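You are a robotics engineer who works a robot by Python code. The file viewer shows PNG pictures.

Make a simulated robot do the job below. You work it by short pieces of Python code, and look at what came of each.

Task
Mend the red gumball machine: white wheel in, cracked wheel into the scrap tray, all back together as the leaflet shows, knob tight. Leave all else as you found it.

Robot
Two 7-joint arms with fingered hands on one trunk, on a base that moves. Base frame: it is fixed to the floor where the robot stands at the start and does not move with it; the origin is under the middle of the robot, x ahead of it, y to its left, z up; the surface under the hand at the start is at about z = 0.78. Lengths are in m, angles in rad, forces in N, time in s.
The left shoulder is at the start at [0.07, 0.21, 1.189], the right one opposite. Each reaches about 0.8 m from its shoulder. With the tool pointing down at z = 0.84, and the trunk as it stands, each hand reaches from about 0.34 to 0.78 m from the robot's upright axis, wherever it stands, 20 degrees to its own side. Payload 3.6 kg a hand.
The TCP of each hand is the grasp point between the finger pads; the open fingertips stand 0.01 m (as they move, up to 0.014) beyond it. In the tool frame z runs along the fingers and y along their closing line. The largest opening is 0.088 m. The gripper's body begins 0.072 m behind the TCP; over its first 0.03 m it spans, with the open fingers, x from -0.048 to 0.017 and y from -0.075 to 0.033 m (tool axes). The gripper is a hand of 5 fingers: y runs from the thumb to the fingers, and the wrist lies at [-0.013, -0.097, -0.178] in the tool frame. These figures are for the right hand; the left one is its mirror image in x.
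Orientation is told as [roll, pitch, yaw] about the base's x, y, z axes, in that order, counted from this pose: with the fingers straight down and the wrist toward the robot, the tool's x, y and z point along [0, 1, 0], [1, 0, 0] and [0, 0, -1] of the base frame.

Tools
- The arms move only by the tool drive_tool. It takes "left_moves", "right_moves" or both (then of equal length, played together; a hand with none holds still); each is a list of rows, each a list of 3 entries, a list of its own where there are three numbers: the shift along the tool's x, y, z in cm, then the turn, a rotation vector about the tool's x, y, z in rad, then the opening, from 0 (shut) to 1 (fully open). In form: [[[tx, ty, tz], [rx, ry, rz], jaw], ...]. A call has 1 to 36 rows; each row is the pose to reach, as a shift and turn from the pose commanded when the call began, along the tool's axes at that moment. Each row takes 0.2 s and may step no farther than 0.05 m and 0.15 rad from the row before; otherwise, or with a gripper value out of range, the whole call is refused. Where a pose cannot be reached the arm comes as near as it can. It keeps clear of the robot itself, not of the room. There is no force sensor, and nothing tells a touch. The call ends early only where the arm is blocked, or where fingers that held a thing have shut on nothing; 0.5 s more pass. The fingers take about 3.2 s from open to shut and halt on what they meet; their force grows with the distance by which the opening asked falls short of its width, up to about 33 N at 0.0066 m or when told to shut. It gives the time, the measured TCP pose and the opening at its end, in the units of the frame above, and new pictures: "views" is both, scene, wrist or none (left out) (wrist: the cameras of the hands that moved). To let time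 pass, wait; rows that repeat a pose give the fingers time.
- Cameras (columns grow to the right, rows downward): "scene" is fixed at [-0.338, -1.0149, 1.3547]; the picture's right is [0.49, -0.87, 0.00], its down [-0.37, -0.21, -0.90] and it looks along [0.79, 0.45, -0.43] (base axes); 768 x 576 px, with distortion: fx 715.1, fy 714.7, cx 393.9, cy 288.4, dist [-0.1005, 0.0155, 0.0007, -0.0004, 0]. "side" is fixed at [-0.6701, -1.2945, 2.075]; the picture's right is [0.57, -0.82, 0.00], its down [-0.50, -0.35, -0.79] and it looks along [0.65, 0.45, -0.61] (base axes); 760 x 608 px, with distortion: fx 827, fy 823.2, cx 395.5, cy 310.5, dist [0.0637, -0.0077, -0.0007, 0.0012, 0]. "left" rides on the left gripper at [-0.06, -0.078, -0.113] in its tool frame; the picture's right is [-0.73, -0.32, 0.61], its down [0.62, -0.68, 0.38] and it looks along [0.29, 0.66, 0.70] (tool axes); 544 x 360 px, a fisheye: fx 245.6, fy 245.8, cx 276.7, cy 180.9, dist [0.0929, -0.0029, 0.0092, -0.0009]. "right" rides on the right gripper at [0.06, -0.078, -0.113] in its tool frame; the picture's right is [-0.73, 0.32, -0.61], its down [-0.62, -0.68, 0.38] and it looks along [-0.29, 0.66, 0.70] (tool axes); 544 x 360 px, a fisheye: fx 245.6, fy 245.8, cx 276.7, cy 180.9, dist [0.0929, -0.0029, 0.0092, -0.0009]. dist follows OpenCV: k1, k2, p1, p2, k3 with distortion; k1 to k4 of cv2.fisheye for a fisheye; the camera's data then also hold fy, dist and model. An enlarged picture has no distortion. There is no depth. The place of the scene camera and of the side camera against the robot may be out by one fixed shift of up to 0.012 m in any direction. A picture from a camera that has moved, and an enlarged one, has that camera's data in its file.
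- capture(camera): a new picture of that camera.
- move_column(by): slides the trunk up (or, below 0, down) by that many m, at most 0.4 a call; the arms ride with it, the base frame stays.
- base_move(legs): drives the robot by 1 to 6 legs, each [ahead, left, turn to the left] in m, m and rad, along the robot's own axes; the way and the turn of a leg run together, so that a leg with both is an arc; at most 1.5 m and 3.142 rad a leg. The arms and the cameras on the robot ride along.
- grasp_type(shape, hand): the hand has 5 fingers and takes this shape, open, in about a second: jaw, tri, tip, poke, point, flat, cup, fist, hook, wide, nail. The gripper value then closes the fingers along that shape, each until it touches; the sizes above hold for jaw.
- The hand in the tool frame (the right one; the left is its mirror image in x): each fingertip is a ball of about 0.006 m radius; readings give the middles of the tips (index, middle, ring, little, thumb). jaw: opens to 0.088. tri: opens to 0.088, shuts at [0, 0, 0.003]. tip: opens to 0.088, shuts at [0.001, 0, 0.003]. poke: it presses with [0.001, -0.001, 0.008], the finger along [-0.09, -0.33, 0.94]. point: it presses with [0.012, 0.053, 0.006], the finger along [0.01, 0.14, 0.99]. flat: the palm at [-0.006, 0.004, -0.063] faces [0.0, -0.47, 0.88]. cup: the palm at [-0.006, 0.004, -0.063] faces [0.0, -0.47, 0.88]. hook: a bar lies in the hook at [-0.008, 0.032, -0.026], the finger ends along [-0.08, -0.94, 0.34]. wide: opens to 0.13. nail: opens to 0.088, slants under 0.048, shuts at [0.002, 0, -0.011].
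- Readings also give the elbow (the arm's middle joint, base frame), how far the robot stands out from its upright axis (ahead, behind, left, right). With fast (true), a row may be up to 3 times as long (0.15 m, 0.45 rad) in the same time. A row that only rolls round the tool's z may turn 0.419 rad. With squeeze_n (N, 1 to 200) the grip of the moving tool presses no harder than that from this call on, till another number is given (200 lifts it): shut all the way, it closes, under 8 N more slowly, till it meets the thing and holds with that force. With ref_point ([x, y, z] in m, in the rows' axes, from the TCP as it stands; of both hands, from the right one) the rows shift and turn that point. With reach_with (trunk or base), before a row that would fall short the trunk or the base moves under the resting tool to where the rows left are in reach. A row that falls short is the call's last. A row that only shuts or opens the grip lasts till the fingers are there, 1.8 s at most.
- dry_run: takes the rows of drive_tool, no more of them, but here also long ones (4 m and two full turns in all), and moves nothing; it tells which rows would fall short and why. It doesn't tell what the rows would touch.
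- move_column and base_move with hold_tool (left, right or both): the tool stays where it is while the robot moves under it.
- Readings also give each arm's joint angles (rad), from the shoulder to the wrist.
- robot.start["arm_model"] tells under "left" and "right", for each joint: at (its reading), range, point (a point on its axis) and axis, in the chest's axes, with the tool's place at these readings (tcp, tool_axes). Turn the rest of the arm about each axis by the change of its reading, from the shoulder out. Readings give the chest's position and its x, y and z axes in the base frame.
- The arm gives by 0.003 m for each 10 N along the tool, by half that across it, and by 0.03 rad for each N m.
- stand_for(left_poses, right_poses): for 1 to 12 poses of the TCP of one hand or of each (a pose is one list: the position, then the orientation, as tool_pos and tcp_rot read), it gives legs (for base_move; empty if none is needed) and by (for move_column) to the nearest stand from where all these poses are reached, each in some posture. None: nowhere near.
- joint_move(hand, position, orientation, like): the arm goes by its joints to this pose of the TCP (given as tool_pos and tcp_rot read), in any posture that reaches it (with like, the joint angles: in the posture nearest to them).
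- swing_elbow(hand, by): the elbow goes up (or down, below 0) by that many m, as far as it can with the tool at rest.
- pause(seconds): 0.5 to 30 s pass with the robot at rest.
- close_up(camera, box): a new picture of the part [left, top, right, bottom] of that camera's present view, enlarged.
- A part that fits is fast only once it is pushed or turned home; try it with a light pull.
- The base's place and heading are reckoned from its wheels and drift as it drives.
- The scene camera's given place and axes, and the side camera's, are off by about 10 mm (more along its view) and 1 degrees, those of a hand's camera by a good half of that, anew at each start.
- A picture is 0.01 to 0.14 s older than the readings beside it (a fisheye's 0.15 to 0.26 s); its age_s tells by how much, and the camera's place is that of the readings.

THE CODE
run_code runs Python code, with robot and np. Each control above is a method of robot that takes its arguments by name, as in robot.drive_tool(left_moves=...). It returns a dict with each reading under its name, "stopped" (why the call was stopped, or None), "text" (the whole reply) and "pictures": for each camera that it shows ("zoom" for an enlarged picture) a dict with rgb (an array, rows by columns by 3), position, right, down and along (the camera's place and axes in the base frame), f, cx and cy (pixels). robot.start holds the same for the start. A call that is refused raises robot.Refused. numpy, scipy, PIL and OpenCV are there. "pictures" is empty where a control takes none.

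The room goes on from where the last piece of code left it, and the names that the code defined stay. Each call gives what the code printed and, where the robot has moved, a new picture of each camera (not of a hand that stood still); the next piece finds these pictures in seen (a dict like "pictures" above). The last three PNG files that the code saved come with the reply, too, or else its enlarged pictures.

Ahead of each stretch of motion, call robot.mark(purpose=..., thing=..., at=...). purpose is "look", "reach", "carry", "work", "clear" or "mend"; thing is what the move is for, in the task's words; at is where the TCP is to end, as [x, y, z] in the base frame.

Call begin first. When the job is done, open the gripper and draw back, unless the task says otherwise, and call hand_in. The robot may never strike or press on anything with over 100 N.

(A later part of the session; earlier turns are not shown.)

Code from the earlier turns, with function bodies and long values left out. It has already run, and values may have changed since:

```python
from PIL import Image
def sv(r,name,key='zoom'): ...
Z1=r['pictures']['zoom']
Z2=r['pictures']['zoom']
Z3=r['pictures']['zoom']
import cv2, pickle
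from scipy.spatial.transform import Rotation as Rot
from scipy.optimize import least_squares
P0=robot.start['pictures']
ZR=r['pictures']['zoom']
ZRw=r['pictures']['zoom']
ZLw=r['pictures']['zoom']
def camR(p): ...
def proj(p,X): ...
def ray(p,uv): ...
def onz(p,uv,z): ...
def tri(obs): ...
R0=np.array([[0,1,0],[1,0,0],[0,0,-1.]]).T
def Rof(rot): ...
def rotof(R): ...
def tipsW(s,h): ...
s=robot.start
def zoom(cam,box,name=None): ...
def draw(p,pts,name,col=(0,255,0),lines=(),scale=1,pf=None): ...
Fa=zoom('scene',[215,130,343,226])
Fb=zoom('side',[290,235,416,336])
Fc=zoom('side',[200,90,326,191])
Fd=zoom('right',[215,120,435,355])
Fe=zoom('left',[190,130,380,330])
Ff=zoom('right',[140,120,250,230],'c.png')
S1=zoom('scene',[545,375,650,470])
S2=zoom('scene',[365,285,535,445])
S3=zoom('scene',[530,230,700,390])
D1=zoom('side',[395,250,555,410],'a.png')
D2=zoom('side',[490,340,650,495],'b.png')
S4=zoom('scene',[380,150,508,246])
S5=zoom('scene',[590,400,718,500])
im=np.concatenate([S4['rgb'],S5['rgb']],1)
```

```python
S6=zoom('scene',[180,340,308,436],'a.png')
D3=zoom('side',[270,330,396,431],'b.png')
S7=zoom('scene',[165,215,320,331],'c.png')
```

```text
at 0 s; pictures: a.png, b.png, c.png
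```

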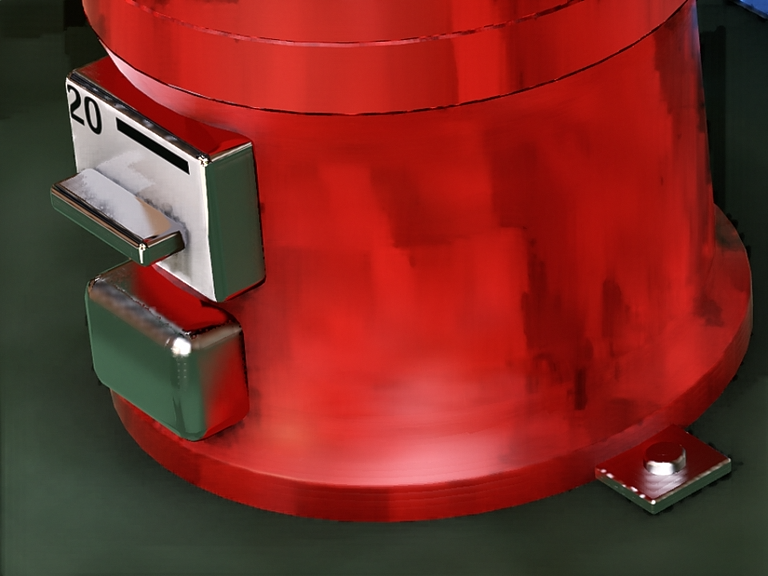

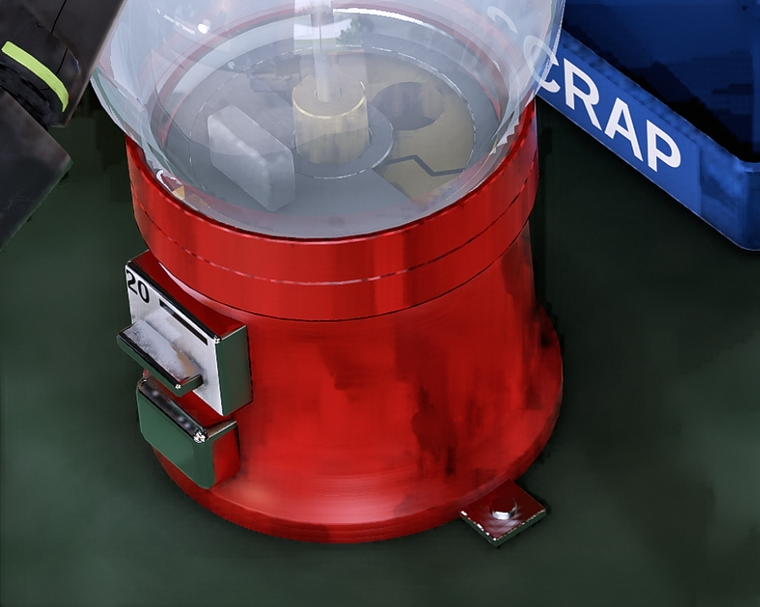

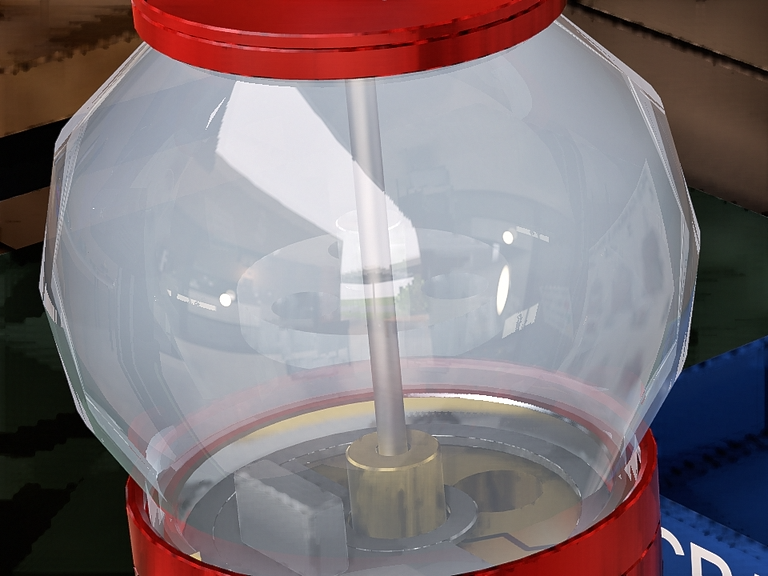

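```python
CAL={c:np.zeros(6) for c in ('scene','side','left','right')}
def cor(p,d=None):
    d=CAL[p['cam']] if d is None else d
    q={k:v for k,v in p.items()}
    R=camR(p); U,_,Vt=np.linalg.svd(R); R=U@Vt
    q['position']=np.array(p['position'])+d[:3]@R
    R2=Rot.from_rotvec(d[3:]).as_matrix().T@R
    q['right'],q['down'],q['along']=R2
    return q
def circ(c,r,n=90,a0=0,a1=2*np.pi):
    a=np.linspace(a0,a1,n); return np.stack([c[0]+r*np.cos(a),c[1]+r*np.sin(a),np.full(n,c[2])],1)
def cdist(q,c,r,uv):
    U=proj(q,circ(c,r,181)); A=U[:-1]; B=U[1:]-A; out=[]
    for u in np.atleast_2d(uv):
        t=np.clip(((u-A)*B).sum(1)/(B*B).sum(1),0,1); D=u-(A+B*t[:,None]); i=np.argmin((D*D).sum(1))
        out.append(np.linalg.norm(D[i])*np.sign(B[i,0]*D[i,1]-B[i,1]*D[i,0]))
    return np.array(out)
class BA:
    def __init__(s): s.v={}; s.t=[]
    def var(s,n,x):
        if n not in s.v: s.v[n]=np.atleast_1d(np.array(x,float))
    def add(s,name,f): s.t.append((name,f))
    def solve(s,show=True):
        ks=list(s.v); n=np.cumsum([0]+[len(s.v[k]) for k in ks])
        un=lambda x:{k:x[n[i]:n[i+1]] for i,k in enumerate(ks)}
        def F(x):
            v=un(x); return np.concatenate([np.ravel(f(v)) for _,f in s.t])
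        r=least_squares(F,np.concatenate([s.v[k] for k in ks]),loss='soft_l1',f_scale=2,x_scale=0.01,max_nfev=40)
        s.v=un(r.x); s.sd=un(np.sqrt(np.diag(np.linalg.pinv(r.jac.T@r.jac))))
        if show:
            for nm,f in s.t:
                e=np.ravel(f(s.v))
                if np.abs(e).max()>2: print('  res',nm,np.round(e,1))
ba=BA()
for c in CAL:
    ba.var(c,np.zeros(6)); sg=np.array([.01,.01,.015,.015,.015,.015])*(1 if c in('scene','side') else .5)
    ba.add('prior'+c,lambda v,c=c,sg=sg:v[c]/sg)
def known(p,X,uv,mm=1.0):
    X=np.atleast_2d(X); uv=np.atleast_2d(uv).astype(float)
    sg=p['f']*mm/1000/((X-p['position'])@p['along'])
    ba.add('known'+p['cam'],lambda v:(proj(cor(p,v[p['cam']]),X)-uv)/sg[:,None])
def feat(n,obs,sg=1.5):
    ba.var(n,tri([(cor(p),uv) for p,uv in obs])[0] if len(obs)>1 else [0,0,0])
    for p,uv in obs: ba.add(n+p['cam'],lambda v,p=p,uv=np.array(uv,float):(proj(cor(p,v[p['cam']]),v[n])-uv)/sg)
def ring(n,p,uv,init=None,ax='axis',sg=1.5):
    if init is not None: ba.var(n,init)
    uv=np.array(uv,float)
    ba.add(n+p['cam'],lambda v:cdist(cor(p,v[p['cam']]),[v[ax][0],v[ax][1],v[n][0]],v[n][1],uv)/sg)
s0=robot.start
known(Fa,tipsW(s0,'right'),[(454,345),(509,359),(562,353),(604,290),(170,474)])
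known(Fb,tipsW(s0,'right'),[(393,285),(427,301),(461,305),(489,282),(218,443)])
known(Fc,tipsW(s0,'left'),[(490,331),(463,324),(435,306),(399,259),(301,431)])
known(Fd,tipsW(s0,'right')[[0,1,2,4]],np.array([(271,198),(308,233),(352,259),(118,660)])/1.5)
known(Fe,tipsW(s0,'left')[[0,1,2,4]],np.array([(326,129),(278,173),(221,205),(520,655)])/1.5)
feat('TL',[(Fd,np.array((441,37))/1.5),(S4,(336,213)),(D1,(312,30))])
feat('TR',[(S3,(723,105)),(D2,(562,46))])
feat('BR',[(Fd,np.array((435,727))/1.5),(S5,(952-768,531)),(D2,(304,561))])
feat('BL',[(S2,(91,301)),(D1,(121,481))])
feat('FA',[(Fd,np.array((458,639))/1.5),(S1,(363,303)),(D2,(265,393))])
feat('L5',[(Fd,np.array((202,326))/1.5),(S2,(250,191)),(D1,(233,425))])
feat('L5s',[(Fd,np.array((300,321))/1.5),(S2,(364,92)),(D1,(313,372))])
feat('foot',[(S5,(1308-768,150)),(D2,(534,377))])
feat('tab1',[(S6,(653,502)),(D3,(497,540))]); feat('tab2',[(S6,(731,459)),(D3,(546,510))])
feat('slot1',[(S6,(117,123)),(D3,(160,303))]); feat('slot2',[(S6,(189,168)),(D3,(207,342))])
feat('whub',[(ZRw,(300,237)),(ZLw,(220,239)),(S7,(369,221))],sg=2)
ba.var('axis',[0.33,-0.41])
ring('lidtop',Z1,[(98,270),(140,223),(200,201),(270,187),(480,180),(560,194),(624,243)],[1.05,0.055])
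ring('lidtop',ZR,[(340,88),(280,100),(230,145),(420,110),(480,170),(494,220),(470,290)],sg=1)
ring('lidtop',Fb,[(290,267),(330,295),(349,340)])
ring('lidbot',Z1,[(105,332),(200,380),(300,392),(380,391),(480,378),(560,355),(626,298)],[1.04,0.055])
ring('lidbot',Fb,[(70,456),(120,471),(170,474),(250,461),(310,427)])
ring('rim',Z2,[(62,272),(100,327),(200,367),(330,381),(450,373),(600,331),(680,277),(705,222)],[0.90,0.073])
ring('rim',D3,[(128,148),(160,192),(230,229),(310,240),(400,228),(480,188),(530,125)])
ring('footb',S6,[(130,440),(200,490),(300,517),(400,521),(500,510),(590,485),(700,418),(745,355)],[0.78,0.078])
ring('footb',D3,[(165,470),(230,523),(320,543),(400,537),(460,518),(540,455),(563,390)])
ring('hubtop',Z2,[(328,220),(350,235),(385,238),(420,231),(443,212),(420,193),(345,199)],[0.9,0.013])
ring('hubtop',D3,[(292,97),(310,114),(330,117),(355,109),(366,93)])
ring('knobtop',Ff,[(290,109),(353,127),(404,171),(429,225),(229,121)],[1.08,0.013],sg=3)
ring('knobtop',Fa,[(46,318),(70,303),(110,296),(135,297)],sg=3)
ring('bosstop',Ff,[(180,167),(125,200),(95,270),(110,340),(160,395),(250,430),(320,420),(370,380),(391,335)],[1.065,0.018],sg=2)
ring('bosstop',Z1,[(269,207),(285,222),(320,230),(360,232)],sg=2)
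ring('bossbot',Ff,[(74,320),(100,385),(160,440),(235,458),(290,448)],[1.052,0.018],sg=2)
ring('bossbot',Z1,[(274,261),(300,275),(340,279),(368,279)],sg=2)
ba.add('table',lambda v:(v['footb'][0]-0.78)/0.005)
ba.add('level',lambda v:np.array([v['TL'][2]-v['TR'][2],v['BL'][2]-v['BR'][2],v['tab1'][2]-v['tab2'][2],v['slot1'][2]-v['slot2'][2]])/0.0005)
ring('wtop',ZLw,[(104,255),(130,180),(190,139),(250,129),(320,148),(375,200),(392,265),(370,340),(300,385),(250,393),(170,370),(120,315)],[0.79,0.045],ax='whub',sg=2)
ring('wtop',ZRw,[(152,225),(175,196),(215,188),(280,201),(350,237),(400,283),(417,330),(400,362),(355,371),(290,360),(220,326),(170,280)],ax='whub',sg=2)
ring('wbot',ZRw,[(160,297),(220,353),(290,385),(350,394),(390,385)],[0.78,0.045],ax='whub',sg=2)
ba.add('wb',lambda v:np.array([v['wbot'][0]-v['footb'][0],v['wbot'][1]-v['wtop'][1]])/0.0005)
import time; t=time.time(); ba.solve(); print(time.time()-t)
for k in ba.v: print(k,ba.v[k],ba.sd[k])
for c in CAL: CAL[c]=ba.v[c].copy()
```

```text
res knownright [0.3 2.2 0.6 2.1 1.  2.5 0.9 0.4]
  res BRright [ -6.8 -11.4]
  res BRside [4.  0.1]
  res BLside [ 0.8 -2.9]
  res footside [ 24.  -10.8]
  res tab1side [ -1.6 -42.5]
  res tab2side [  0.5 -43.9]
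  res slot1side [ -4.5 -17.9]
  res slot2side [ -3.7 -16.7]
  res whubright [-0.1  2.3]
  res whubscene [-3.1 -1.6]
  res lidbotside [ 2.9  1.4 -0.  -1.1 -3.5]
  res rimscene [-0.7 -0.5 -1.3 -0.8  0.7  2.5  2.7  0.4]
  res footbscene [ 2.1  1.2 -0.  -0.9 -0.1  1.1  0.3 -0.8]
  res level [-0.1 -2.9 -0.   0. ]
15.287725925445557
scene [-0.0097 -0.0135  0.003   0.0007  0.0163 -0.0033] [0.0024 0.0023 0.003  0.0026 0.0024 0.0012]
side [ 0.0001  0.0091 -0.0054 -0.0059 -0.0047  0.0064] [0.0033 0.0041 0.0048 0.0025 0.0019 0.0011]
left [-0.0001  0.0035  0.0037 -0.0007 -0.0084 -0.0001] [0.001  0.0011 0.0016 0.0049 0.0052 0.0055]
right [-0.001  -0.0095  0.007   0.0127  0.0024  0.0025] [0.0005 0.0008 0.0008 0.0033 0.0023 0.0026]
TL [ 0.622  -0.5523  1.0422] [0.0019 0.0011 0.001 ]
TR [ 0.5245 -0.9617  1.0423] [0.0022 0.0017 0.0011]
BR [ 0.3936 -0.9253  0.7669] [0.0044 0.0019 0.004 ]
BL [ 0.4948 -0.5053  0.7655] [0.0051 0.0033 0.004 ]
FA [ 0.4232 -0.8766  0.8357] [0.0018 0.0016 0.0016]
L5 [ 0.4981 -0.5816  0.8422] [0.0019 0.0012 0.0017]
L5s [ 0.5163 -0.6234  0.8911] [0.0018 0.0012 0.0015]
foot [ 0.638  -0.9706  0.7294] [0.0597 0.0029 0.0391]
tab1 [ 0.3946 -0.4192  0.6902] [0.0579 0.0463 0.0537]
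tab2 [ 0.4203 -0.4255  0.6902] [0.0598 0.046  0.0537]
slot1 [ 0.2867 -0.3525  0.8441] [0.0154 0.0159 0.0129]
slot2 [ 0.2798 -0.381   0.8441] [0.0152 0.0152 0.0129]
whub [ 0.6507 -0.1135  0.8163] [0.0021 0.0018 0.002 ]
axis [ 0.3315 -0.4048] [0.0006 0.0006]
lidtop [1.0671 0.0558] [0.0006 0.0003]
lidbot [1.0559 0.056 ] [0.0006 0.0003]
rim [0.9208 0.0731] [0.0009 0.0003]
footb [0.7774 0.0784] [0.0015 0.0005]
hubtop [0.9248 0.0129] [0.001  0.0002]
knobtop [1.0996 0.0144] [0.0007 0.0004]
bosstop [1.0785 0.0189] [0.0006 0.0001]
bossbot [1.0678 0.019 ] [0.0006 0.0002]
wtop [0.7926 0.0545] [0.0018 0.0003]
wbot [0.7773 0.0548] [0.0015 0.0006]
at 0 s; pictures: none, as the robot has not moved
```

```python
for n,obs in dict(BL=[(S2,(91,301)),(D1,(121,481))],foot=[(S5,(1308-768,150)),(D2,(534,377))],tab1=[(S6,(653,502)),(D3,(497,540))],tab2=[(S6,(731,459)),(D3,(546,510))],slot1=[(S6,(117,123)),(D3,(160,303))],slot2=[(S6,(189,168)),(D3,(207,342))],BR=[(Fd,np.array((435,727))/1.5),(S5,(952-768,531)),(D2,(304,561))]).items():
    ba.v[n],e=tri([(cor(p),uv) for p,uv in obs]); print(n,ba.v[n],np.array(e))
ba.solve()
for k in ba.v: print(k,ba.v[k],ba.sd[k])
for c in CAL: CAL[c]=ba.v[c].copy()
sd=cor(P0['side']); sc=cor(P0['scene']); lf=cor(P0['left'])
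zt=ba.v['footb'][0]
for nm,uv in dict(nr=(428,604),fr=(638,431),nl=(135,328),fl=(338,240)).items(): print(nm,onz(sd,uv,zt))
for uv in [(312,189),(346,358)]: print('leftedge',onz(lf,uv,zt))
print('tray far-left',tri([(cor(Z3),(608,97)),(sc,(342,275))]))
print('tray near-right bottom',onz(cor(Z3),(618,392),zt))
for uv in [(457,139),(502,214),(540,96)]: print('tray',onz(lf,uv,zt+0.035))
```

```text
BL [ 0.4822 -0.5131  0.7755] [0.0001 0.0001]
foot [ 0.569 -0.972  0.776] [0.0013 0.0013]
tab1 [ 0.3    -0.4954  0.7787] [0.0008 0.0008]
tab2 [ 0.3218 -0.5016  0.7793] [0.0005 0.0005]
slot1 [ 0.2571 -0.3831  0.8695] [0.0002 0.0002]
slot2 [ 0.2519 -0.4089  0.8684] [0.0002 0.0002]
BR [ 0.3789 -0.9272  0.7813] [0.0007 0.0016 0.001 ]
  res knownright [-0.8  1.4 -0.7  1.2 -0.5  1.4  0.5 -2.3]
  res lidbotside [ 1.9  0.7 -0.4 -0.9 -2.7]
  res rimscene [-0.8 -0.8 -1.3 -0.7  0.8  2.4  2.6  0.7]
scene [-0.0064 -0.0095  0.0025  0.0065  0.0121 -0.0049] [0.0019 0.0019 0.003  0.0022 0.002  0.001 ]
side [ 0.0036  0.0024 -0.0015 -0.01   -0.0073  0.0095] [0.0032 0.0039 0.0046 0.0024 0.0019 0.0011]
left [-0.0013  0.0031  0.0028 -0.0027 -0.     -0.0023] [0.0009 0.0011 0.0016 0.0047 0.0046 0.0054]
right [-0.0003 -0.0097  0.0042  0.0077  0.0035  0.0022] [0.0005 0.0007 0.0008 0.0027 0.0018 0.0022]
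TL [ 0.6163 -0.5534  1.0462] [0.0016 0.001  0.0009]
TR [ 0.5179 -0.9613  1.0462] [0.0021 0.0017 0.0009]
BR [ 0.3741 -0.9266  0.7855] [0.0017 0.0017 0.0015]
BL [ 0.4714 -0.5183  0.7855] [0.002  0.0015 0.0016]
FA [ 0.4182 -0.8766  0.8409] [0.0016 0.0016 0.0013]
L5 [ 0.4931 -0.5828  0.847 ] [0.0017 0.0012 0.0016]
L5s [ 0.5114 -0.6244  0.8955] [0.0017 0.0012 0.0014]
foot [ 0.5586 -0.9715  0.7847] [0.0032 0.002  0.0024]
tab1 [ 0.2946 -0.4984  0.7849] [0.0019 0.0015 0.002 ]
tab2 [ 0.3169 -0.504   0.785 ] [0.0019 0.0015 0.002 ]
slot1 [ 0.2564 -0.3827  0.8708] [0.0015 0.0015 0.0015]
slot2 [ 0.2501 -0.4097  0.8707] [0.0015 0.0014 0.0015]
whub [ 0.6465 -0.1168  0.8213] [0.0018 0.0015 0.0017]
axis [ 0.3299 -0.4049] [0.0006 0.0005]
lidtop [1.069  0.0559] [0.0005 0.0003]
lidbot [1.0574 0.0559] [0.0005 0.0003]
rim [0.9226 0.0729] [0.0008 0.0003]
footb [0.7798 0.0783] [0.0013 0.0005]
hubtop [0.9269 0.013 ] [0.0009 0.0002]
knobtop [1.1013 0.0146] [0.0006 0.0004]
bosstop [1.0802 0.019 ] [0.0005 0.0001]
bossbot [1.0695 0.0191] [0.0006 0.0002]
wtop [0.7955 0.0541] [0.0017 0.0003]
wbot [0.7798 0.0543] [0.0014 0.0006]
nr [ 0.0209 -0.8689  0.7798]
fr [ 0.6116 -1.0121  0.7798]
nl [0.2502 0.1376 0.7798]
fl [ 0.8392 -0.0351  0.7798]
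leftedge [ 0.8523 -0.0043  0.7798]
leftedge [0.4504 0.1072 0.7798]
tray far-left (array([ 0.6788, -0.3362,  0.8239]), [np.float64(0.0006295081759628537), np.float64(0.0006295081759626778)])
tray near-right bottom [ 0.4768 -0.4834  0.7798]
tray [ 0.688  -0.3383  0.8148]
tray [ 0.5193 -0.2936  0.8148]
tray [ 0.6341 -0.5345  0.8148]
at 0 s; pictures: none, as the robot has not moved
```

```python
AM=robot.start['arm_model']; CH0=np.array(s0['chest position'])
def fk(h,q,dz=0,pts=False):
    m=AM[h]; R=np.eye(3); t=np.zeros(3); PP=[]
    for i in range(7):
        p=np.array(m['point'][i]); a=np.array(m['axis'][i]); a=a/np.linalg.norm(a)
        PP.append(R@p+t+CH0+[0,0,dz])
        Ri=cv2.Rodrigues(a*(q[i]-m['at'][i]))[0]
        t=R@(p-Ri@p)+t; R=R@Ri
    X=R@np.array(m['tcp'])+t+CH0+[0,0,dz]; RR=R@np.array(m['tool_axes']).T
    return (X,RR,np.array(PP)) if pts else (X,RR)
def ik(h,X,R,q0,dz=0,mg=0.03):
    rg=np.array(AM[h]['range']); lo=rg[:,0]+mg; hi=rg[:,1]-mg; q0=np.clip(q0,lo+1e-4,hi-1e-4); mid=(lo+hi)/2
    def F(q):
        x,r=fk(h,q,dz); return np.concatenate([(x-X)*1000,cv2.Rodrigues(r@R.T)[0].ravel()*300,(q-q0)*0.6,0.5*((q-mid)/(hi-mid))**4])
    r=least_squares(F,q0,bounds=(lo,hi),max_nfev=40)
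    return r.x,np.linalg.norm(r.fun[:6])
def Ryaw(yaw,tilt=0,pitch=0):
    # degrees; tilt about tool y (up leans to tool +x), pitch about tool x (up leans to tool +y)
    return Rot.from_euler('z',yaw,degrees=True).as_matrix()@R0@Rot.from_euler('y',tilt,degrees=True).as_matrix()@Rot.from_euler('x',-pitch,degrees=True).as_matrix()
print(Ryaw(0,30)[2],Ryaw(0,0,20)[2])
AX=ba.v['axis'].copy()
qr=np.array(s0['right_joint angles'])
for dz in (0.1,0.2):
    q,e=ik('right',[*AX,1.093],Ryaw(0),qr,dz); qq=q
    for sgn in (1,-1):
        q=qq
        for y in range(0,200,20):
            q,e=ik('right',[*AX,1.093],Ryaw(sgn*y),q,dz)
            print(dz,sgn*y,np.round(q,2),round(e,1),fk('right',q,dz,True)[2][3].round(2))
            if e>3: break
```

```text
[ 0.5    0.    -0.866] [ 0.      0.342  -0.9397]
0.1 0 [-0.98  0.99  1.11  2.43  1.2  -1.22  0.34] 0.0 [-0.04 -0.48  1.2 ]
0.1 20 [-1.12  1.04  1.21  2.31  1.51 -1.1  -0.12] 0.0 [-0.04 -0.49  1.22]
0.1 40 [-1.1   1.11  1.19  2.17  1.77 -1.17 -0.57] 0.0 [-0.03 -0.5   1.23]
0.1 60 [-1.07  1.2   1.15  2.05  1.96 -1.3  -0.95] 0.0 [ 0.   -0.51  1.24]
0.1 80 [-1.12  1.33  1.12  1.94  2.09 -1.38 -1.28] 9.0 [ 0.03 -0.51  1.26]
0.1 0 [-0.98  0.99  1.11  2.43  1.2  -1.22  0.34] 0.0 [-0.04 -0.48  1.2 ]
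0.1 -20 [-0.95  1.05  1.04  2.48  0.97 -1.37  0.79] 8.0 [-0.03 -0.49  1.2 ]
0.2 0 [-0.87  0.86  0.71  2.33  0.92 -1.05  0.25] 0.0 [-0.06 -0.46  1.25]
0.2 20 [-1.03  1.    0.81  2.22  1.29 -0.88 -0.2 ] 0.0 [-0.05 -0.48  1.3 ]
0.2 40 [-1.09  1.11  0.84  2.09  1.65 -0.9  -0.71] 0.0 [-0.02 -0.49  1.32]
0.2 60 [-1.11  1.24  0.84  1.97  1.91 -1.01 -1.14] 0.0 [ 0.01 -0.51  1.34]
0.2 80 [-1.09  1.38  0.78  1.85  2.06 -1.16 -1.48] 0.0 [ 0.05 -0.52  1.35]
0.2 100 [-0.96  1.52  0.6   1.77  2.15 -1.3  -1.78] 0.0 [ 0.09 -0.52  1.37]
0.2 120 [-0.81  1.75  0.3   1.71  2.27 -1.32 -2.12] 0.0 [ 0.14 -0.51  1.42]
0.2 140 [-0.85  1.99  0.19  1.7   2.36 -1.31 -2.45] 0.0 [ 0.19 -0.49  1.46]
0.2 160 [-0.89  2.15  0.15  1.73  2.32 -1.3  -2.69] 0.0 [ 0.22 -0.46  1.48]
0.2 180 [-0.9   2.25  0.13  1.8   2.2  -1.29 -2.87] 0.0 [ 0.24 -0.45  1.49]
0.2 0 [-0.87  0.86  0.71  2.33  0.92 -1.05  0.25] 0.0 [-0.06 -0.46  1.25]
0.2 -20 [-0.79  0.84  0.6   2.42  0.61 -1.23  0.7 ] 0.0 [-0.05 -0.45  1.24]
0.2 -40 [-0.87  1.1   0.51  2.45  0.44 -1.38  1.34] 0.0 [-0.01 -0.49  1.29]
0.2 -60 [-1.12  1.4   0.61  2.37  0.51 -1.38  1.91] 30.6 [ 0.05 -0.52  1.35]
at 0 s; pictures: none, as the robot has not moved
```

```python
robot.mark(purpose='reach',thing='knob',at=[0.330,-0.405,1.094])
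S=robot.move_column(by=0.2,hold_tool='right'); print(S['text'])
S=robot.grasp_type(shape='tri',hand='right'); print(S['text'])
```

```text
time_s: 3.6
left_tool_pos: [0.5403, -0.0894, 1.3986]
left_tcp_rot: [0.001, 0.001, 0.0]
left_grip_width: 0.0874
left_shape: jaw
left_fingertips: [[-0.005, 0.0494, 0.002], [0.0099, 0.05, 0.0029], [0.0227, 0.0504, -0.0003], [0.0364, 0.0482, -0.0164], [-0.0002, -0.0495, 0.0012]]
left_joint angles: [2.15, 0.044, -1.719, 1.342, -1.6, 1.41, -1.836]
left_elbow: [0.3292, 0.1937, 1.5557]
right_tool_pos: [0.3199, -0.4697, 1.0947]
right_tcp_rot: [0.003, 0.003, 0.002]
right_grip_width: 0.0874
right_shape: jaw
right_fingertips: [[0.0051, 0.0491, 0.0022], [-0.0096, 0.0498, 0.0032], [-0.0234, 0.0499, -0.0002], [-0.0365, 0.0485, -0.0165], [0.0007, -0.0505, 0.0013]]
right_joint angles: [-1.157, 0.949, 0.955, 2.173, 1.166, -0.843, 0.094]
right_elbow: [-0.0676, -0.4766, 1.3072]
trunk travel left (down, up): [-0.924, 0.016]
robot x, y, heading: [-0.0012, -0.0035, 0.007]
stands out: [0.604, 0.267, 0.267, 0.554]
chest position: [0.0021, -0.0031, 1.3875]
chest axes: [[1.0, 0.0, -0.0017], [0.0, 1.0, 0.0019], [0.0017, -0.0019, 1.0]]
time_s: 4.5
left_tool_pos: [0.5408, -0.0892, 1.3988]
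left_tcp_rot: [0.001, 0.001, 0.0]
left_grip_width: 0.0874
left_shape: jaw
left_fingertips: [[-0.005, 0.0494, 0.002], [0.0099, 0.05, 0.0029], [0.0227, 0.0504, -0.0003], [0.0364, 0.0482, -0.0164], [-0.0002, -0.0495, 0.0012]]
left_joint angles: [2.15, 0.044, -1.719, 1.34, -1.6, 1.41, -1.838]
left_elbow: [0.3292, 0.1937, 1.5557]
right_tool_pos: [0.3199, -0.4697, 1.0952]
right_tcp_rot: [0.003, 0.003, 0.002]
right_grip_width: 0.0865
right_shape: tri
right_fingertips: [[0.0067, 0.0495, 0.0023], [-0.0069, 0.0497, 0.003], [-0.0212, -0.0063, -0.044], [-0.0298, -0.0079, -0.0479], [0.0007, -0.0505, 0.0013]]
right_joint angles: [-1.157, 0.949, 0.956, 2.175, 1.166, -0.845, 0.094]
right_elbow: [-0.0676, -0.4766, 1.3072]
trunk travel left (down, up): [-0.924, 0.016]
robot x, y, heading: [-0.0012, -0.0035, 0.007]
stands out: [0.605, 0.267, 0.267, 0.554]
chest position: [0.0021, -0.0031, 1.3875]
chest axes: [[1.0, 0.0, -0.0017], [0.0, 1.0, 0.0019], [0.0017, -0.0019, 1.0]]
at 4 s; pictures: scene, left, side
```

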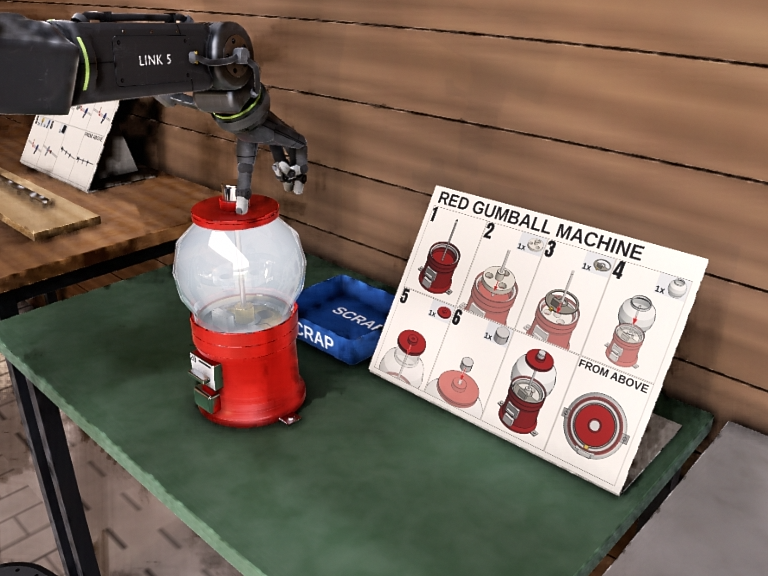

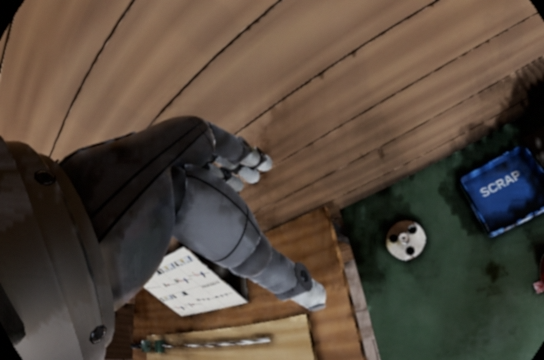

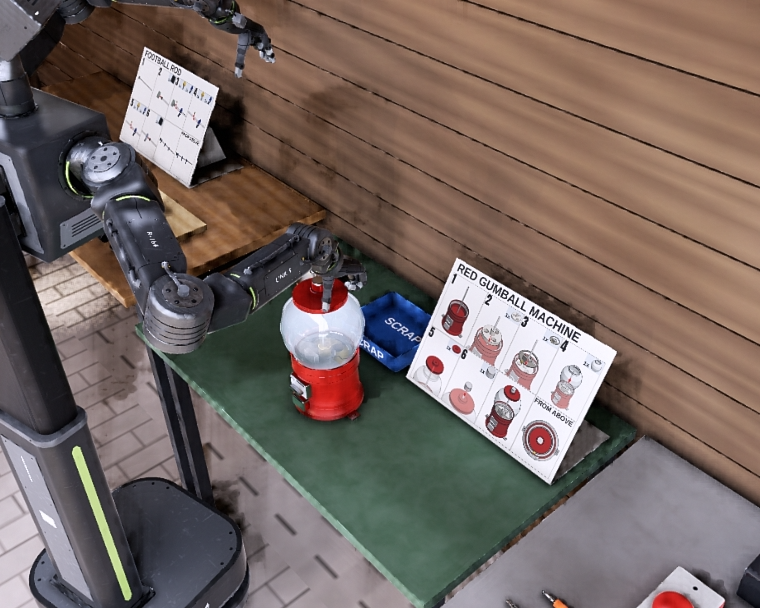

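```python
CMD={'X':np.array(S['right_tool_pos'],float),'R':Rof(S['right_tcp_rot']),'j':1.0}
def meas(s=None):
    s=s or S; return np.array(s['right_tool_pos'],float),Rof(s['right_tcp_rot'])
def seg(a,b,ds,dr,n=None):
    (X0,Ra,j0),(X1,Rb,j1)=a,b
    rv=Rot.from_matrix(Ra.T@Rb).as_rotvec()
    n=n or max(1,int(np.ceil(max(np.linalg.norm(X1-X0)/ds,np.linalg.norm(rv)/dr)-1e-6)))
    return [(X0+(X1-X0)*i/n,Ra@Rot.from_rotvec(rv*i/n).as_matrix(),j0+(j1-j0)*i/n) for i in range(1,n+1)]
def plan(wps,ds=0.03,dr=0.13):
    cur=(CMD['X'],CMD['R'],CMD['j']); out=[]
    for w in wps:
        b=(np.array(w.get('X',cur[0]),float),w.get('R',cur[1]),w.get('j',cur[2]))
        out+=seg(cur,b,w.get('ds',ds),w.get('dr',dr),w.get('n')); cur=b
    return out
def rows(poses):
    X0,Rc=CMD['X'],CMD['R']; out=[]
    for X,R,j in poses:
        out.append([np.round(Rc.T@(X-X0)*100,4).tolist(),np.round(Rot.from_matrix(Rc.T@R).as_rotvec(),6).tolist(),float(np.clip(j,0,1))])
    return out
def dry(poses):
    r=robot.dry_run(right_moves=rows(poses)); print(r['text']); return r
def rep():
    X,R=meas()
    print('t',S['time_s'],'stopped',S['stopped'],'\n pos',X,'err mm',np.round((X-CMD['X'])*1000,1),'rot err deg',np.round(np.degrees(Rot.from_matrix(R@CMD['R'].T).as_rotvec()),2),'w',S['right_grip_width'],'\n q',S['right_joint angles'],'elbow',S['right_elbow'],'chest',S['chest position'],'\n tips',[S['right_fingertips'][i] for i in (0,1,4)])
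def go(poses,**kw):
    global S
    while poses:
        part,poses=poses[:36],poses[36:]
        S=robot.drive_tool(right_moves=rows(part),**kw)
        CMD['X'],CMD['R'],CMD['j']=part[-1]
        if S['stopped']:
            print(S['text']); raise RuntimeError('stopped: '+str(S['stopped']))
    extra=[l for l in S['text'].split('\n') if not l.startswith(('time_s','left_','right_','trunk','robot x','stands','chest'))]
    if extra: print(extra)
    rep()
J=lambda w:w/0.088
ZK=1.0935
p=plan([dict(X=[*AX,ZK],R=Ryaw(-30),j=J(0.05))],ds=0.015)
dry(p+[(np.array([*AX,ZK]),Ryaw(y),0.3) for y in range(-20,150,10)])
```

```text
every row is in reach
right fingertips at the last pose, as now bent (base frame): [[0.288, -0.378, 1.092], [0.296, -0.367, 1.091], [0.348, -0.392, 1.139], [0.355, -0.386, 1.143], [0.368, -0.436, 1.094]]
at 4 s; pictures: scene, side
```

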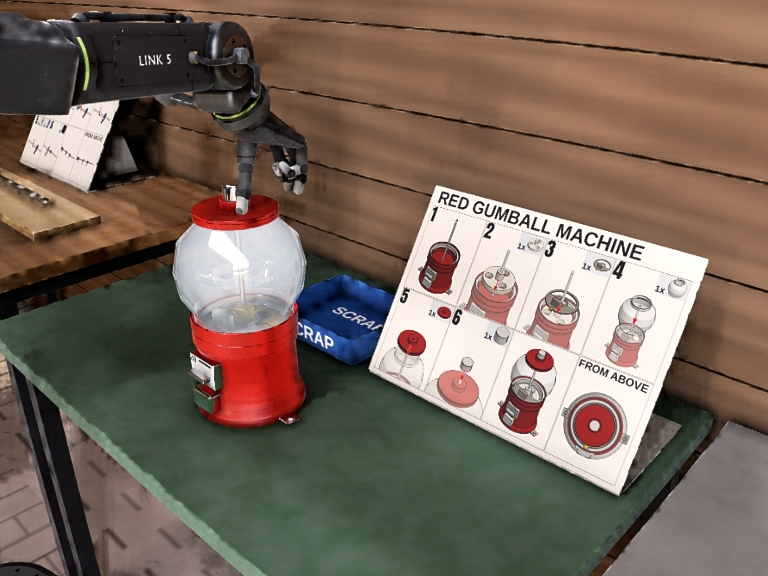

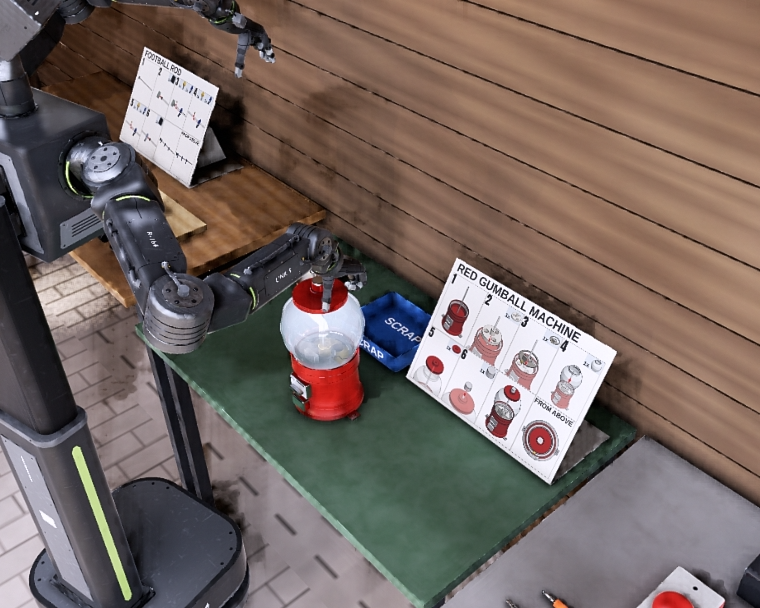

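```python
robot.mark(purpose='reach',thing='knob',at=[*AX,ZK])
go(p)
def zat(cam,X,half=None,name=None):
    if cam in('left','right'):
        f=robot.capture(camera=cam)['pictures'][cam]; f=dict(f); f['cam']=cam
    else: f=P0[cam]
    u=proj(cor(f),X)[0]; H,W=f['rgb'].shape[:2]
    if cam in('left','right'): hx=hy=half or 60
    else: hx=half or 64; hy=hx*H/W
    u[0]=np.clip(u[0],hx,W-hx); u[1]=np.clip(u[1],hy,H-hy)
    return zoom(cam,[u[0]-hx,u[1]-hy,u[0]+hx,u[1]+hy],name)
def rg(n,ax=None,k=60):
    ax=AX if ax is None else ax; return circ([ax[0],ax[1],ba.v[n][0]],ba.v[n][1],k)
K1=zat('scene',[*AX,1.10]); draw(cor(K1),tipsW(S,'right'),'a.png',lines=[rg('knobtop',k=30),rg('lidtop')])
K2=zat('side',[*AX,1.09]); draw(cor(K2),tipsW(S,'right'),'b.png',lines=[rg('knobtop',k=30),rg('lidtop')])
K3=zat('right',[*AX,1.08],85); draw(cor(K3),tipsW(S,'right'),'c.png',lines=[rg('knobtop',k=30),rg('lidtop'),rg('bosstop',k=30)],scale=1.5)
SK=S
```

```text
["right joints allow a turn about the tool's z of: [0.175, -4.189]"]
t 6.3 stopped None 
 pos [ 0.3298 -0.4071  1.0931] err mm [-0.1 -2.2 -0.4] rot err deg [-0.31 -0.08 -0.14] w 0.0409 
 q [-0.756, 0.876, 0.541, 2.452, 0.482, -1.347, 0.939] elbow [-0.0394, -0.4551, 1.2385] chest [0.0021, -0.0026, 1.39] 
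 tips [[0.0065, 0.0267, 0.0044], [-0.0071, 0.0266, 0.0026], [0.0008, -0.0248, 0.0022]]
at 6 s; pictures: scene, right, side, a.png, b.png, c.png
```

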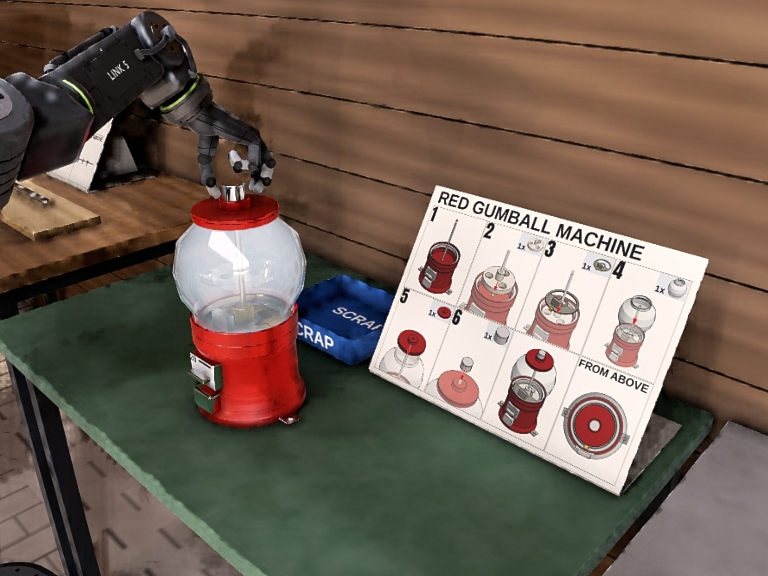

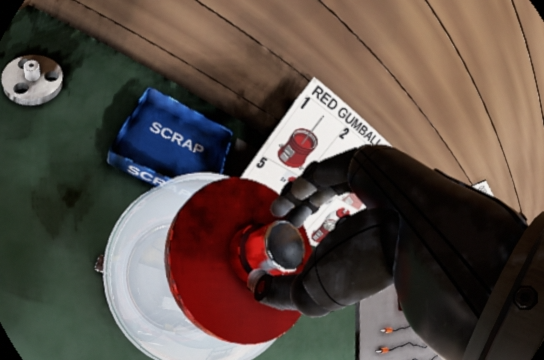

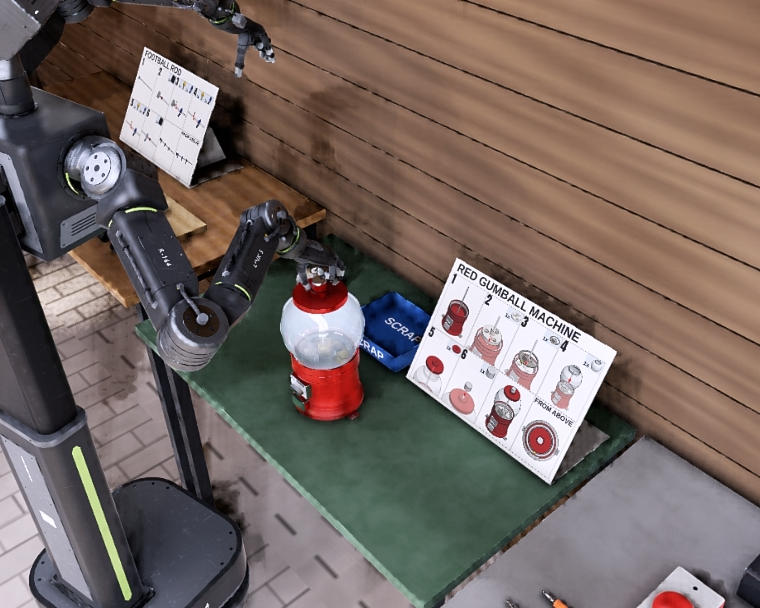

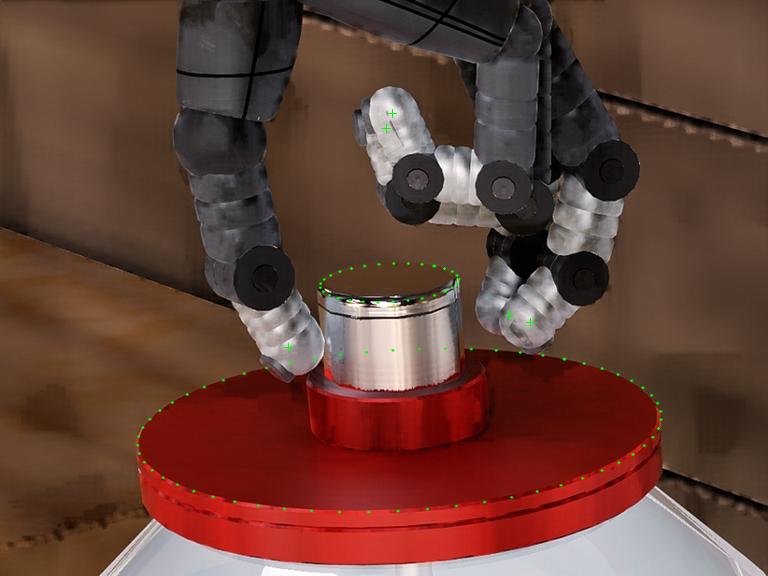

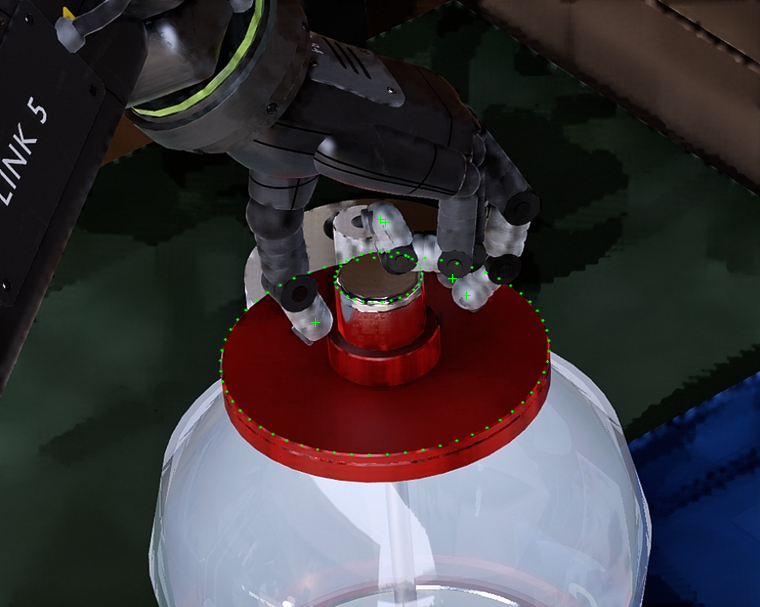

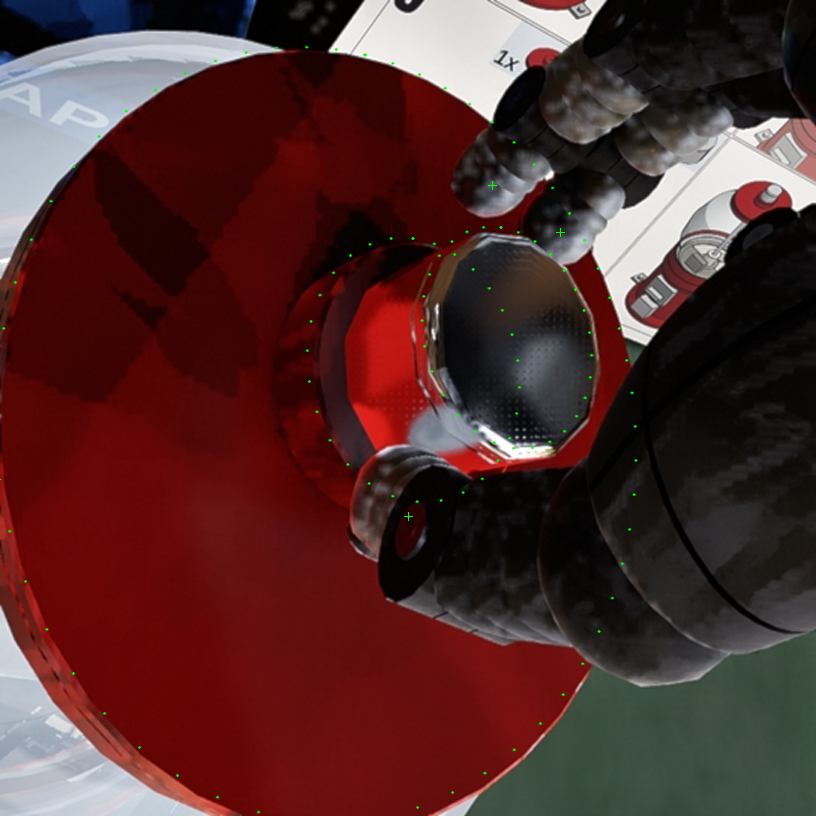

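```python
robot.mark(purpose='work',thing='knob',at=[*AX,ZK])
CMD['X']=CMD['X']+np.array([0,-0.0014,-0.0002])   # book-keeping: where the aim really stands
go(plan([dict(X=[*AX,ZK],j=0.3,n=2),dict(j=0,n=1)]))
K4=zat('scene',[*AX,1.10],name='a.png')
def turn(y0,y1,z0,z1,j,step=15):
    n=int(np.ceil(abs(y1-y0)/step-1e-6)); return [(np.array([*AXK,z0+(z1-z0)*i/n]),Ryaw(y0+(y1-y0)*i/n),j) for i in range(1,n+1)]
AXK=AX.copy()
p=turn(-30,149,ZK,ZK+0.001,0,12)
dry(p)
```

```text
["right joints allow a turn about the tool's z of: [0.175, -4.189]"]
t 8.8 stopped None 
 pos [ 0.3286 -0.4043  1.0957] err mm [-1.3  0.6  2.2] rot err deg [-0.31 -0.08 -0.14] w 0.0186 
 q [-0.806, 0.932, 0.557, 2.463, 0.49, -1.33, 1.002] elbow [-0.0356, -0.4686, 1.2541] chest [0.0019, -0.0021, 1.3874] 
 tips [[0.0097, 0.0134, 0.0018], [-0.0064, 0.0172, 0.0029], [0.0005, -0.0151, 0.002]]
every row is in reach
right fingertips at the last pose, as now bent (base frame): [[0.314, -0.404, 1.094], [0.318, -0.389, 1.094], [0.345, -0.388, 1.149], [0.351, -0.379, 1.154], [0.343, -0.412, 1.094]]
at 9 s; pictures: scene, right, side, a.png
```

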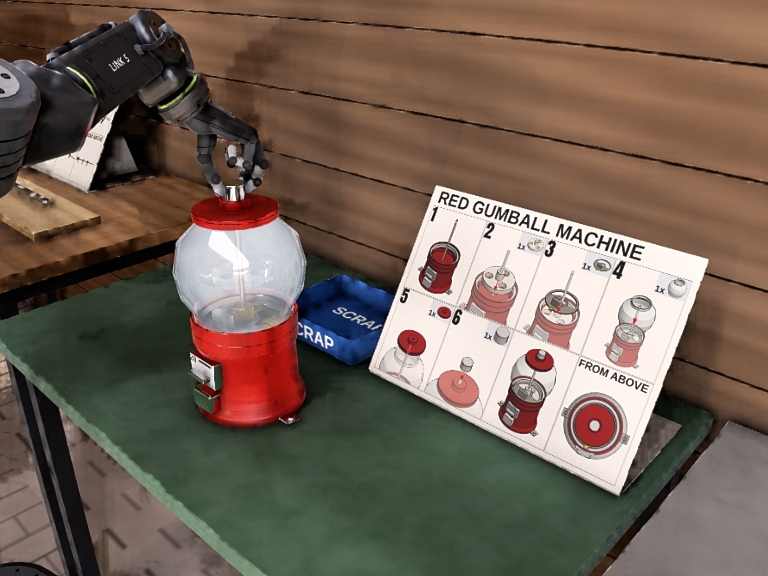

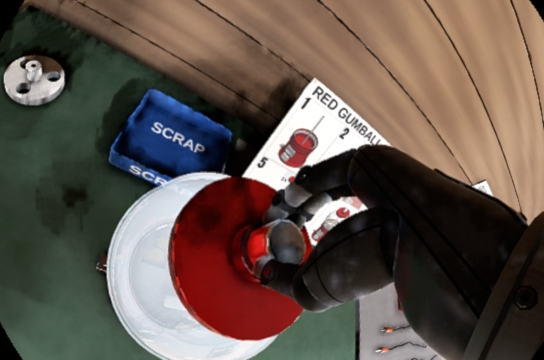

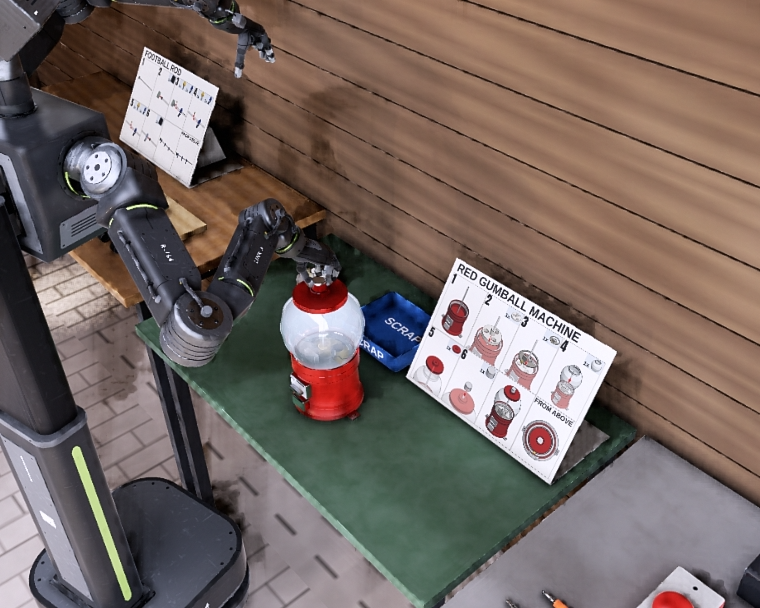

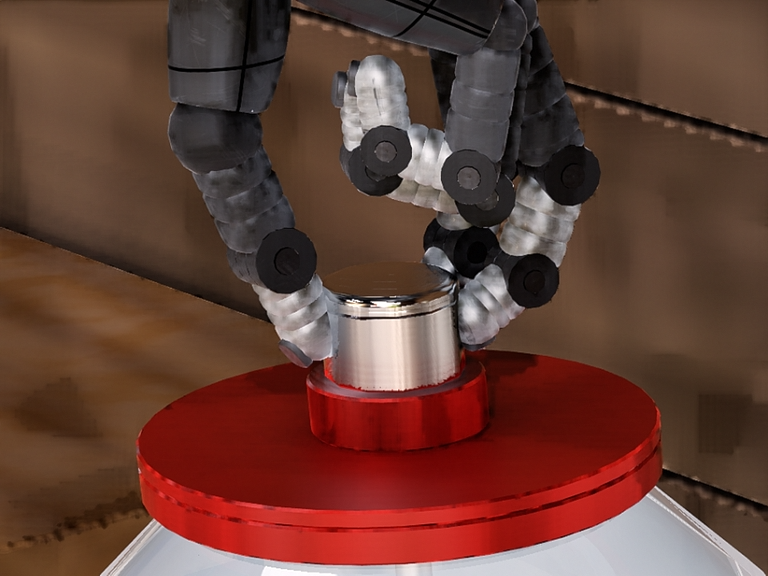

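```python
go(p)
K5=zat('scene',[*AX,1.10],name='a.png')
K6=zat('right',[*AX,1.08],85); draw(cor(K6),tipsW(S,'right'),'b.png',lines=[rg('knobtop',k=30),rg('lidtop'),rg('bosstop',k=30)],scale=1.5)
SK6=S
```

```text
["right joints allow a turn about the tool's z of: [2.967, -1.047]"]
t 12.4 stopped None 
 pos [ 0.3317 -0.4048  1.0929] err mm [ 1.8  0.1 -1.6] rot err deg [ 0.71 -0.16 -0.26] w 0.0156 
 q [-0.831, 2.077, 0.136, 1.726, 2.37, -1.302, -2.569] elbow [0.2045, -0.4754, 1.4693] chest [0.004, -0.0029, 1.387] 
 tips [[0.0085, 0.0178, 0.0039], [-0.0095, 0.0127, 0.002], [0.0179, -0.0078, -0.0008]]
at 12 s; pictures: scene, right, side, a.png, b.png
```

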